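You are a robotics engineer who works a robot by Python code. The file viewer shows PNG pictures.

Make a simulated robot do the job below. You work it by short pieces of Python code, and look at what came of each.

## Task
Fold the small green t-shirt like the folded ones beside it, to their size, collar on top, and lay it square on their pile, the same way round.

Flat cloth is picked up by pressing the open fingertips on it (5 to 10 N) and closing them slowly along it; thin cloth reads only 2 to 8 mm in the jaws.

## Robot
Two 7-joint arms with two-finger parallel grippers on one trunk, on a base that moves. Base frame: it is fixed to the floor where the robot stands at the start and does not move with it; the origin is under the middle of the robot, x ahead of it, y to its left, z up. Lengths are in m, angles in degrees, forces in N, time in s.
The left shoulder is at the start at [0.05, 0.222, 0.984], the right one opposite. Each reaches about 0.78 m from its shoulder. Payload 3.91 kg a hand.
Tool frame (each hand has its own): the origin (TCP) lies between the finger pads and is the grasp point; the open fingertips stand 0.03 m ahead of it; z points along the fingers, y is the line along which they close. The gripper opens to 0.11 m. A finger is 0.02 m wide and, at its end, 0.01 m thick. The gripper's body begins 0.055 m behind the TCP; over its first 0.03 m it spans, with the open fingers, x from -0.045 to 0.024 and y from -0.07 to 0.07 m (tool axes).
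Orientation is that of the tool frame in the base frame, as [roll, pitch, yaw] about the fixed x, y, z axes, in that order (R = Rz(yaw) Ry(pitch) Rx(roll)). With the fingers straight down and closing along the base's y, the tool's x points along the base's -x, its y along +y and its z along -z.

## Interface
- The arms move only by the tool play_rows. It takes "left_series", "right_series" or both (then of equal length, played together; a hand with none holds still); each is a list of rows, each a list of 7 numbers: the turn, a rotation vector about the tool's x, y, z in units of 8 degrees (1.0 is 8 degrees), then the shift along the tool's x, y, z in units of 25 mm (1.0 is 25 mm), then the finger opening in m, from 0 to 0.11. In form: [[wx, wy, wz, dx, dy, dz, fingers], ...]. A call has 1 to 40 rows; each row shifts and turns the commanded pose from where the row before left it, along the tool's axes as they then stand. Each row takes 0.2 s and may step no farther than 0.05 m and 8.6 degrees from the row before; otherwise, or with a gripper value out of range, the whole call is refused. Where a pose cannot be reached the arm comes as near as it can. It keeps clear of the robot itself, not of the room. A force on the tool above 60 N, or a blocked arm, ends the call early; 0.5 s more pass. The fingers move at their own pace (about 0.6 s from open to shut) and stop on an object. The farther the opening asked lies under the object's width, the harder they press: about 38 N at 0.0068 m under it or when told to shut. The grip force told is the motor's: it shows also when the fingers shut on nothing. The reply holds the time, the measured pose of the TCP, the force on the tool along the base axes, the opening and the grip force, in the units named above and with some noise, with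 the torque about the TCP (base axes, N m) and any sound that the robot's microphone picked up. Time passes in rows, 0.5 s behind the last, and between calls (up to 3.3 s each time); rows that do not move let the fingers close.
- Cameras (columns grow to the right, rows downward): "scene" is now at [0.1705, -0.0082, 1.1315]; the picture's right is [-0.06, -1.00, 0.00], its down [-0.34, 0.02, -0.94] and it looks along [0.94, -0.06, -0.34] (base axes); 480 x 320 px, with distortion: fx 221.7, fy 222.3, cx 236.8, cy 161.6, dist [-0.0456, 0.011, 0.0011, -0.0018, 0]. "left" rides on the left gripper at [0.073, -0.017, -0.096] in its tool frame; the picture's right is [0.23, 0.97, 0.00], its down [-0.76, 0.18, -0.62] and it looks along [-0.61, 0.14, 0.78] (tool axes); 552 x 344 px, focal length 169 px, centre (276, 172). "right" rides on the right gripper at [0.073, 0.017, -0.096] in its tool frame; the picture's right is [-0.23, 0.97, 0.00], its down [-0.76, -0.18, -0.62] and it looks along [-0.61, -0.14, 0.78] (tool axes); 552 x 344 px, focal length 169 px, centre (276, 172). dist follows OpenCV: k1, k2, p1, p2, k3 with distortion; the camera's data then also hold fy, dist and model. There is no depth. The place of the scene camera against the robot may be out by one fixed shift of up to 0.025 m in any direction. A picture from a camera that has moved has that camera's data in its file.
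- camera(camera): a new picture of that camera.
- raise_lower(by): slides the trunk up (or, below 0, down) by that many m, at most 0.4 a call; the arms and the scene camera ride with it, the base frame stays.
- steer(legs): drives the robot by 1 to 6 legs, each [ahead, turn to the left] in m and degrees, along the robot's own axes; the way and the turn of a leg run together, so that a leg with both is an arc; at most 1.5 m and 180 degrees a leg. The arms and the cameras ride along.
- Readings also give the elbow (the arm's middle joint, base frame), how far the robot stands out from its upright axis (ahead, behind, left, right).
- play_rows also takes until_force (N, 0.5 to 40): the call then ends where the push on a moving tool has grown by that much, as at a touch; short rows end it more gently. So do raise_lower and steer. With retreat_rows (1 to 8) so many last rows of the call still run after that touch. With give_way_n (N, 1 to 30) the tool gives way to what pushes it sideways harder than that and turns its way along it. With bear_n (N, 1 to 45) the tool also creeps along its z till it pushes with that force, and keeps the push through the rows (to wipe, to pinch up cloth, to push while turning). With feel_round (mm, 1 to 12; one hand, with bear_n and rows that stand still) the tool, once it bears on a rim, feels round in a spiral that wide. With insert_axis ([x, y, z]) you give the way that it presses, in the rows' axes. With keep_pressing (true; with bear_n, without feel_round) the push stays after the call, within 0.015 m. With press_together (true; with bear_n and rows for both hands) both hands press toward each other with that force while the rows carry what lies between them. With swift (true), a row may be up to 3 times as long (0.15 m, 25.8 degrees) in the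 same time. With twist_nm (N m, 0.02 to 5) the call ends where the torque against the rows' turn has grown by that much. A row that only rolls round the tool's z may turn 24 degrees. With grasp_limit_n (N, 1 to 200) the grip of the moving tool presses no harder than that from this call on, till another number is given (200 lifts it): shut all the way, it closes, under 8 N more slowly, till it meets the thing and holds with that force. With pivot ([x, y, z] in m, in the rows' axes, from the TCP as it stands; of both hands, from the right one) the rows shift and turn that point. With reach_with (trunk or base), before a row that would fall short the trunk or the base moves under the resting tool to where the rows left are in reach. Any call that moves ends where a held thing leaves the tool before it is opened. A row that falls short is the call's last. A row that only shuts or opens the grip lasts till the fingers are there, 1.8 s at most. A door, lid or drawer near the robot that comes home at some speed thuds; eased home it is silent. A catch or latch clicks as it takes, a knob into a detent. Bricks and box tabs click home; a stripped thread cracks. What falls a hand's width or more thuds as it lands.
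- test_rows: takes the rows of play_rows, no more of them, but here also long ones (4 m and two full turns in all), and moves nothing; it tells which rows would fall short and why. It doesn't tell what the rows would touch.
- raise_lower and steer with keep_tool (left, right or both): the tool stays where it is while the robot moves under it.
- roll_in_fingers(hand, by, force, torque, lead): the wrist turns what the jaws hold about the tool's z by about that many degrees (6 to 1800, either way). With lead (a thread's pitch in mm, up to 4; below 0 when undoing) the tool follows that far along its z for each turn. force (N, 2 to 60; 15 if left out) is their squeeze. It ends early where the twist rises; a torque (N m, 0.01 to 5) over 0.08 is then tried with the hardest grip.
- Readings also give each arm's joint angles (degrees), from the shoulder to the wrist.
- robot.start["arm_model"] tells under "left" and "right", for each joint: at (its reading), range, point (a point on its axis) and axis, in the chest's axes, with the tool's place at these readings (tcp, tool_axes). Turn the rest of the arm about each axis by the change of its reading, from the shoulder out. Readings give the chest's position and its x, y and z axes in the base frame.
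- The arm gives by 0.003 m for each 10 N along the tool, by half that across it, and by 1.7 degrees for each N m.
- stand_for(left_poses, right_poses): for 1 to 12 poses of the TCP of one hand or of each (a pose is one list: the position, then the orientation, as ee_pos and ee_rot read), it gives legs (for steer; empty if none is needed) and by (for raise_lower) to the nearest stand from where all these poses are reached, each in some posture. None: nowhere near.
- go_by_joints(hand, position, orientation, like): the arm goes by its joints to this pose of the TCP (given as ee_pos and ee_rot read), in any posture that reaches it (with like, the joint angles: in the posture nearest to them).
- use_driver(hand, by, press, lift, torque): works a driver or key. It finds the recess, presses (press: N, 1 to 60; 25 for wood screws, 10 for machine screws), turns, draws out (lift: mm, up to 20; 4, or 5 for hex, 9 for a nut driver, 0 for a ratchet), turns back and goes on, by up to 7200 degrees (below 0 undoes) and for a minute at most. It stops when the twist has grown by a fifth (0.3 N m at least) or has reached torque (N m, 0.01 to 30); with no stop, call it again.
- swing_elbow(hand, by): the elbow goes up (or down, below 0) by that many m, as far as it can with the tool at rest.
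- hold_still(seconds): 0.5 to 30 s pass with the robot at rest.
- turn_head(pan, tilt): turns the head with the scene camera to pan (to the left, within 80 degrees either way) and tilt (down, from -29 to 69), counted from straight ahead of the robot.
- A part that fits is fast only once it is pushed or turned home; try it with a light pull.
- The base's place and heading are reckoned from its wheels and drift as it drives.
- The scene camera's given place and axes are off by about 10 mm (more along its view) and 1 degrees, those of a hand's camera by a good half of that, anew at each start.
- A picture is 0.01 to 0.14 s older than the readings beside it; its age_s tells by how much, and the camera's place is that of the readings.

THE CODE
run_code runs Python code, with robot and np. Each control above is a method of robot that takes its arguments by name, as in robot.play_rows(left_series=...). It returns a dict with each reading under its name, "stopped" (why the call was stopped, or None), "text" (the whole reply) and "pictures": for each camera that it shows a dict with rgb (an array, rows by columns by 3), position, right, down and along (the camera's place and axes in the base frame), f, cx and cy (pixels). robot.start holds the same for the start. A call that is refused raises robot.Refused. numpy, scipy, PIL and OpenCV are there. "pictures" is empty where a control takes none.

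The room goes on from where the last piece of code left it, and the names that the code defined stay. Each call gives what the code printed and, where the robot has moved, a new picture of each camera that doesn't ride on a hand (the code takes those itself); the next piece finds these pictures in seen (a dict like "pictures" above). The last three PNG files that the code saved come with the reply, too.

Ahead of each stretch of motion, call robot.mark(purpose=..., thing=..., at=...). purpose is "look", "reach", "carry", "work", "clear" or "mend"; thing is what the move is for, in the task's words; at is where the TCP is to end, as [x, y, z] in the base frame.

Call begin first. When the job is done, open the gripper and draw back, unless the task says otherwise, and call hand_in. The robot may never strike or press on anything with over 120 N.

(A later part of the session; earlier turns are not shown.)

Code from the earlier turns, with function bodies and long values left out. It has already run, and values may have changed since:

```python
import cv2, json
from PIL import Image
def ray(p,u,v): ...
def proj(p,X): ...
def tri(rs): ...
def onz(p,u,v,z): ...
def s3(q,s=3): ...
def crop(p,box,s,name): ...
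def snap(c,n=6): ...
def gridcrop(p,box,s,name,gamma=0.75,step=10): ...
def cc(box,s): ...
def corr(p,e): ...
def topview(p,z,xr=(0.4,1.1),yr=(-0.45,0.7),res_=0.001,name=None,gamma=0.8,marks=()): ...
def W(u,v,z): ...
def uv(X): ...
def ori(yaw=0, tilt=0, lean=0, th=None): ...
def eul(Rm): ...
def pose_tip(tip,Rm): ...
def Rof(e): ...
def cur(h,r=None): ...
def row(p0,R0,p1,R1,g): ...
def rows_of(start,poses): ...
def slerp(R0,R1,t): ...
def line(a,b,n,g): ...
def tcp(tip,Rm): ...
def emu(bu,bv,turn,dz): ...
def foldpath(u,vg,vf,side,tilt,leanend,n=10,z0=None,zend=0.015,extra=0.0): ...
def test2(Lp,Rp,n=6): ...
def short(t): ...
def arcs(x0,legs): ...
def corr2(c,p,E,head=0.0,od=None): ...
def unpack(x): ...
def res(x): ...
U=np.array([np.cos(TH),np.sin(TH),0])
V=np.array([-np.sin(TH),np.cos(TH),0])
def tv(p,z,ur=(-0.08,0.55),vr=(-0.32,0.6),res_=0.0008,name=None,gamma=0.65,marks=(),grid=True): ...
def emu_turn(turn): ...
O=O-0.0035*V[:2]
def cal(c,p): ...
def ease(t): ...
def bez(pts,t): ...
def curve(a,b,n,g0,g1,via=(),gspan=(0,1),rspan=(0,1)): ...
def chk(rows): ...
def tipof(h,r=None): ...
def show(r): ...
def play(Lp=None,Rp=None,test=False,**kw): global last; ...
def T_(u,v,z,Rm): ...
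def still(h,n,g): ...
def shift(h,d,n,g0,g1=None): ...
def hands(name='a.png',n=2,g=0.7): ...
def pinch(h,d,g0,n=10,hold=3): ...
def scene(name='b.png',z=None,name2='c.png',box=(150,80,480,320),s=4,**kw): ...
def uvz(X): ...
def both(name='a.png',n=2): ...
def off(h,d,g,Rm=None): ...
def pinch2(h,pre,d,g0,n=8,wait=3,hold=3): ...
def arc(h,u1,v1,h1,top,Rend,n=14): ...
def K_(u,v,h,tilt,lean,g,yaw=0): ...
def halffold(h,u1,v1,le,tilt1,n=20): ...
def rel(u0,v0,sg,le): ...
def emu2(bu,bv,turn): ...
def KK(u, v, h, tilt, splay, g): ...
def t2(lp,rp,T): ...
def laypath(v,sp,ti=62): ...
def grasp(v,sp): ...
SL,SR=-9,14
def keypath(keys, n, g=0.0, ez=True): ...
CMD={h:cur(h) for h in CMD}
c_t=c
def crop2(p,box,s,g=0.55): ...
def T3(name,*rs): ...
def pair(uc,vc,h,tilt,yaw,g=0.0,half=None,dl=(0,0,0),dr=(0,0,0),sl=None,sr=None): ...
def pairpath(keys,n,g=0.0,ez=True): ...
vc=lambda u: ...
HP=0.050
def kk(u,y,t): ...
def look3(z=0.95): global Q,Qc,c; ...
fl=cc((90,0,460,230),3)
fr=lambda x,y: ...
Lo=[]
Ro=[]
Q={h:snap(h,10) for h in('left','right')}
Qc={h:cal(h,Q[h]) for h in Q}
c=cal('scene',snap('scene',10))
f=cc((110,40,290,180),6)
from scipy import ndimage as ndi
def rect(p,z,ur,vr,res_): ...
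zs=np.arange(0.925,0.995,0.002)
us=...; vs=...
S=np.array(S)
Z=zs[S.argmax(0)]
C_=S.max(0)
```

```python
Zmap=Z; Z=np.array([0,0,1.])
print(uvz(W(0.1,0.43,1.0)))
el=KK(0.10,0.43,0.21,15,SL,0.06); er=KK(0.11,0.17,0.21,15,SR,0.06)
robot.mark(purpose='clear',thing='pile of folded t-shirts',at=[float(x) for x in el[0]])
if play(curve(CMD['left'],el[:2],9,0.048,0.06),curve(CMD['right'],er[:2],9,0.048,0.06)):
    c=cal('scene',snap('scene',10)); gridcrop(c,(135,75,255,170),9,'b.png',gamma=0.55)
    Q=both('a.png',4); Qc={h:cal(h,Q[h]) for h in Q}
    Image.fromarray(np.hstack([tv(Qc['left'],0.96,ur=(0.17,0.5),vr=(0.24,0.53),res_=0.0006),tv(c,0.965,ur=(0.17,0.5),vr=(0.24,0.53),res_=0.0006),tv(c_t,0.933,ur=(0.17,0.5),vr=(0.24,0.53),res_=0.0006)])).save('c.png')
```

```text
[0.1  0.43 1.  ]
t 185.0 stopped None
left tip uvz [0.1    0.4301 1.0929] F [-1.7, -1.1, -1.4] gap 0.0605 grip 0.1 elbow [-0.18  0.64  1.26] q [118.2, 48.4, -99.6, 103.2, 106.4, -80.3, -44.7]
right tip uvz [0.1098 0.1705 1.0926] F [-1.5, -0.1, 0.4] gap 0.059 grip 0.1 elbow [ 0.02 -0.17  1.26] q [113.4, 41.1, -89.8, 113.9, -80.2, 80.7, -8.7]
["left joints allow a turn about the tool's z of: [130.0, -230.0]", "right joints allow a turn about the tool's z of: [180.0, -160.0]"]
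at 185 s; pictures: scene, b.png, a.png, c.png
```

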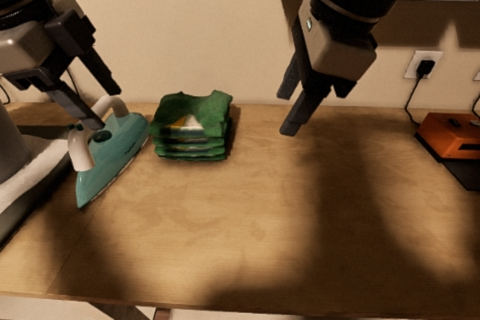

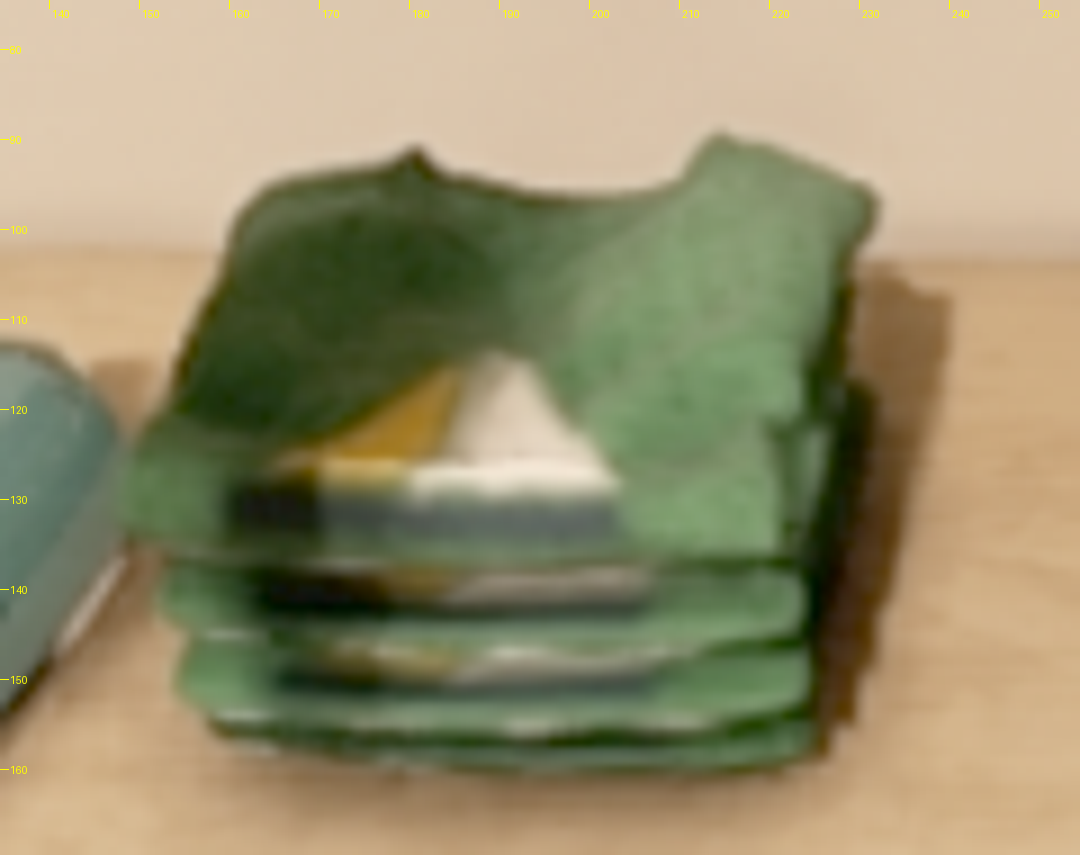

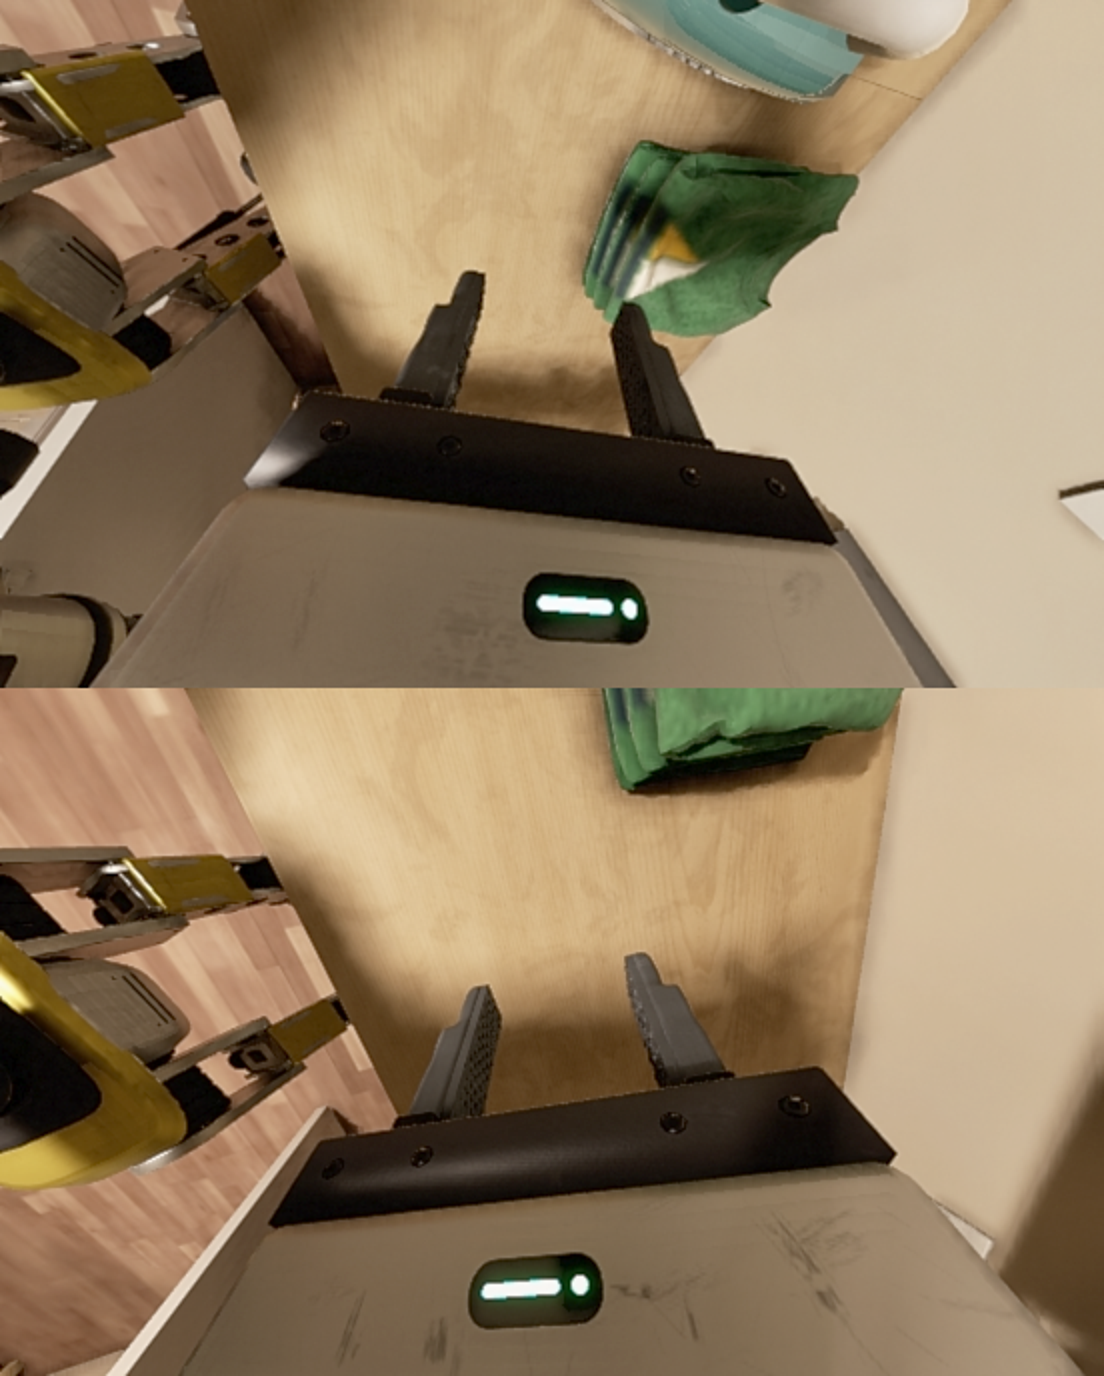

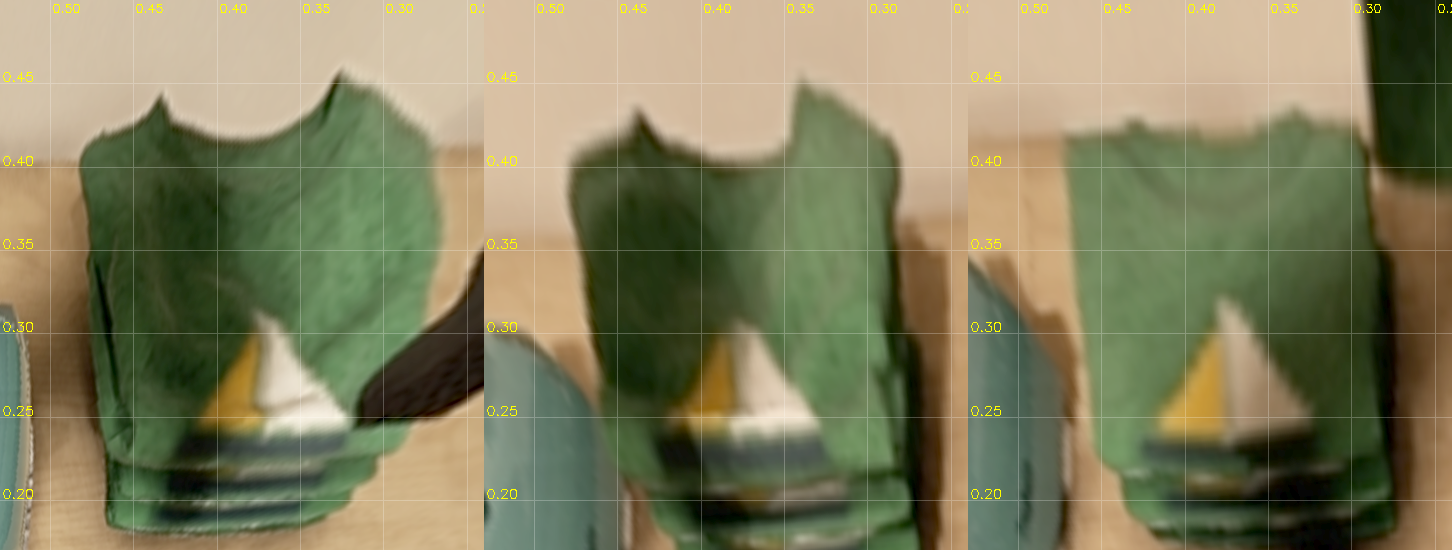

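Request:
hand_in()

```text
Handed in.
```

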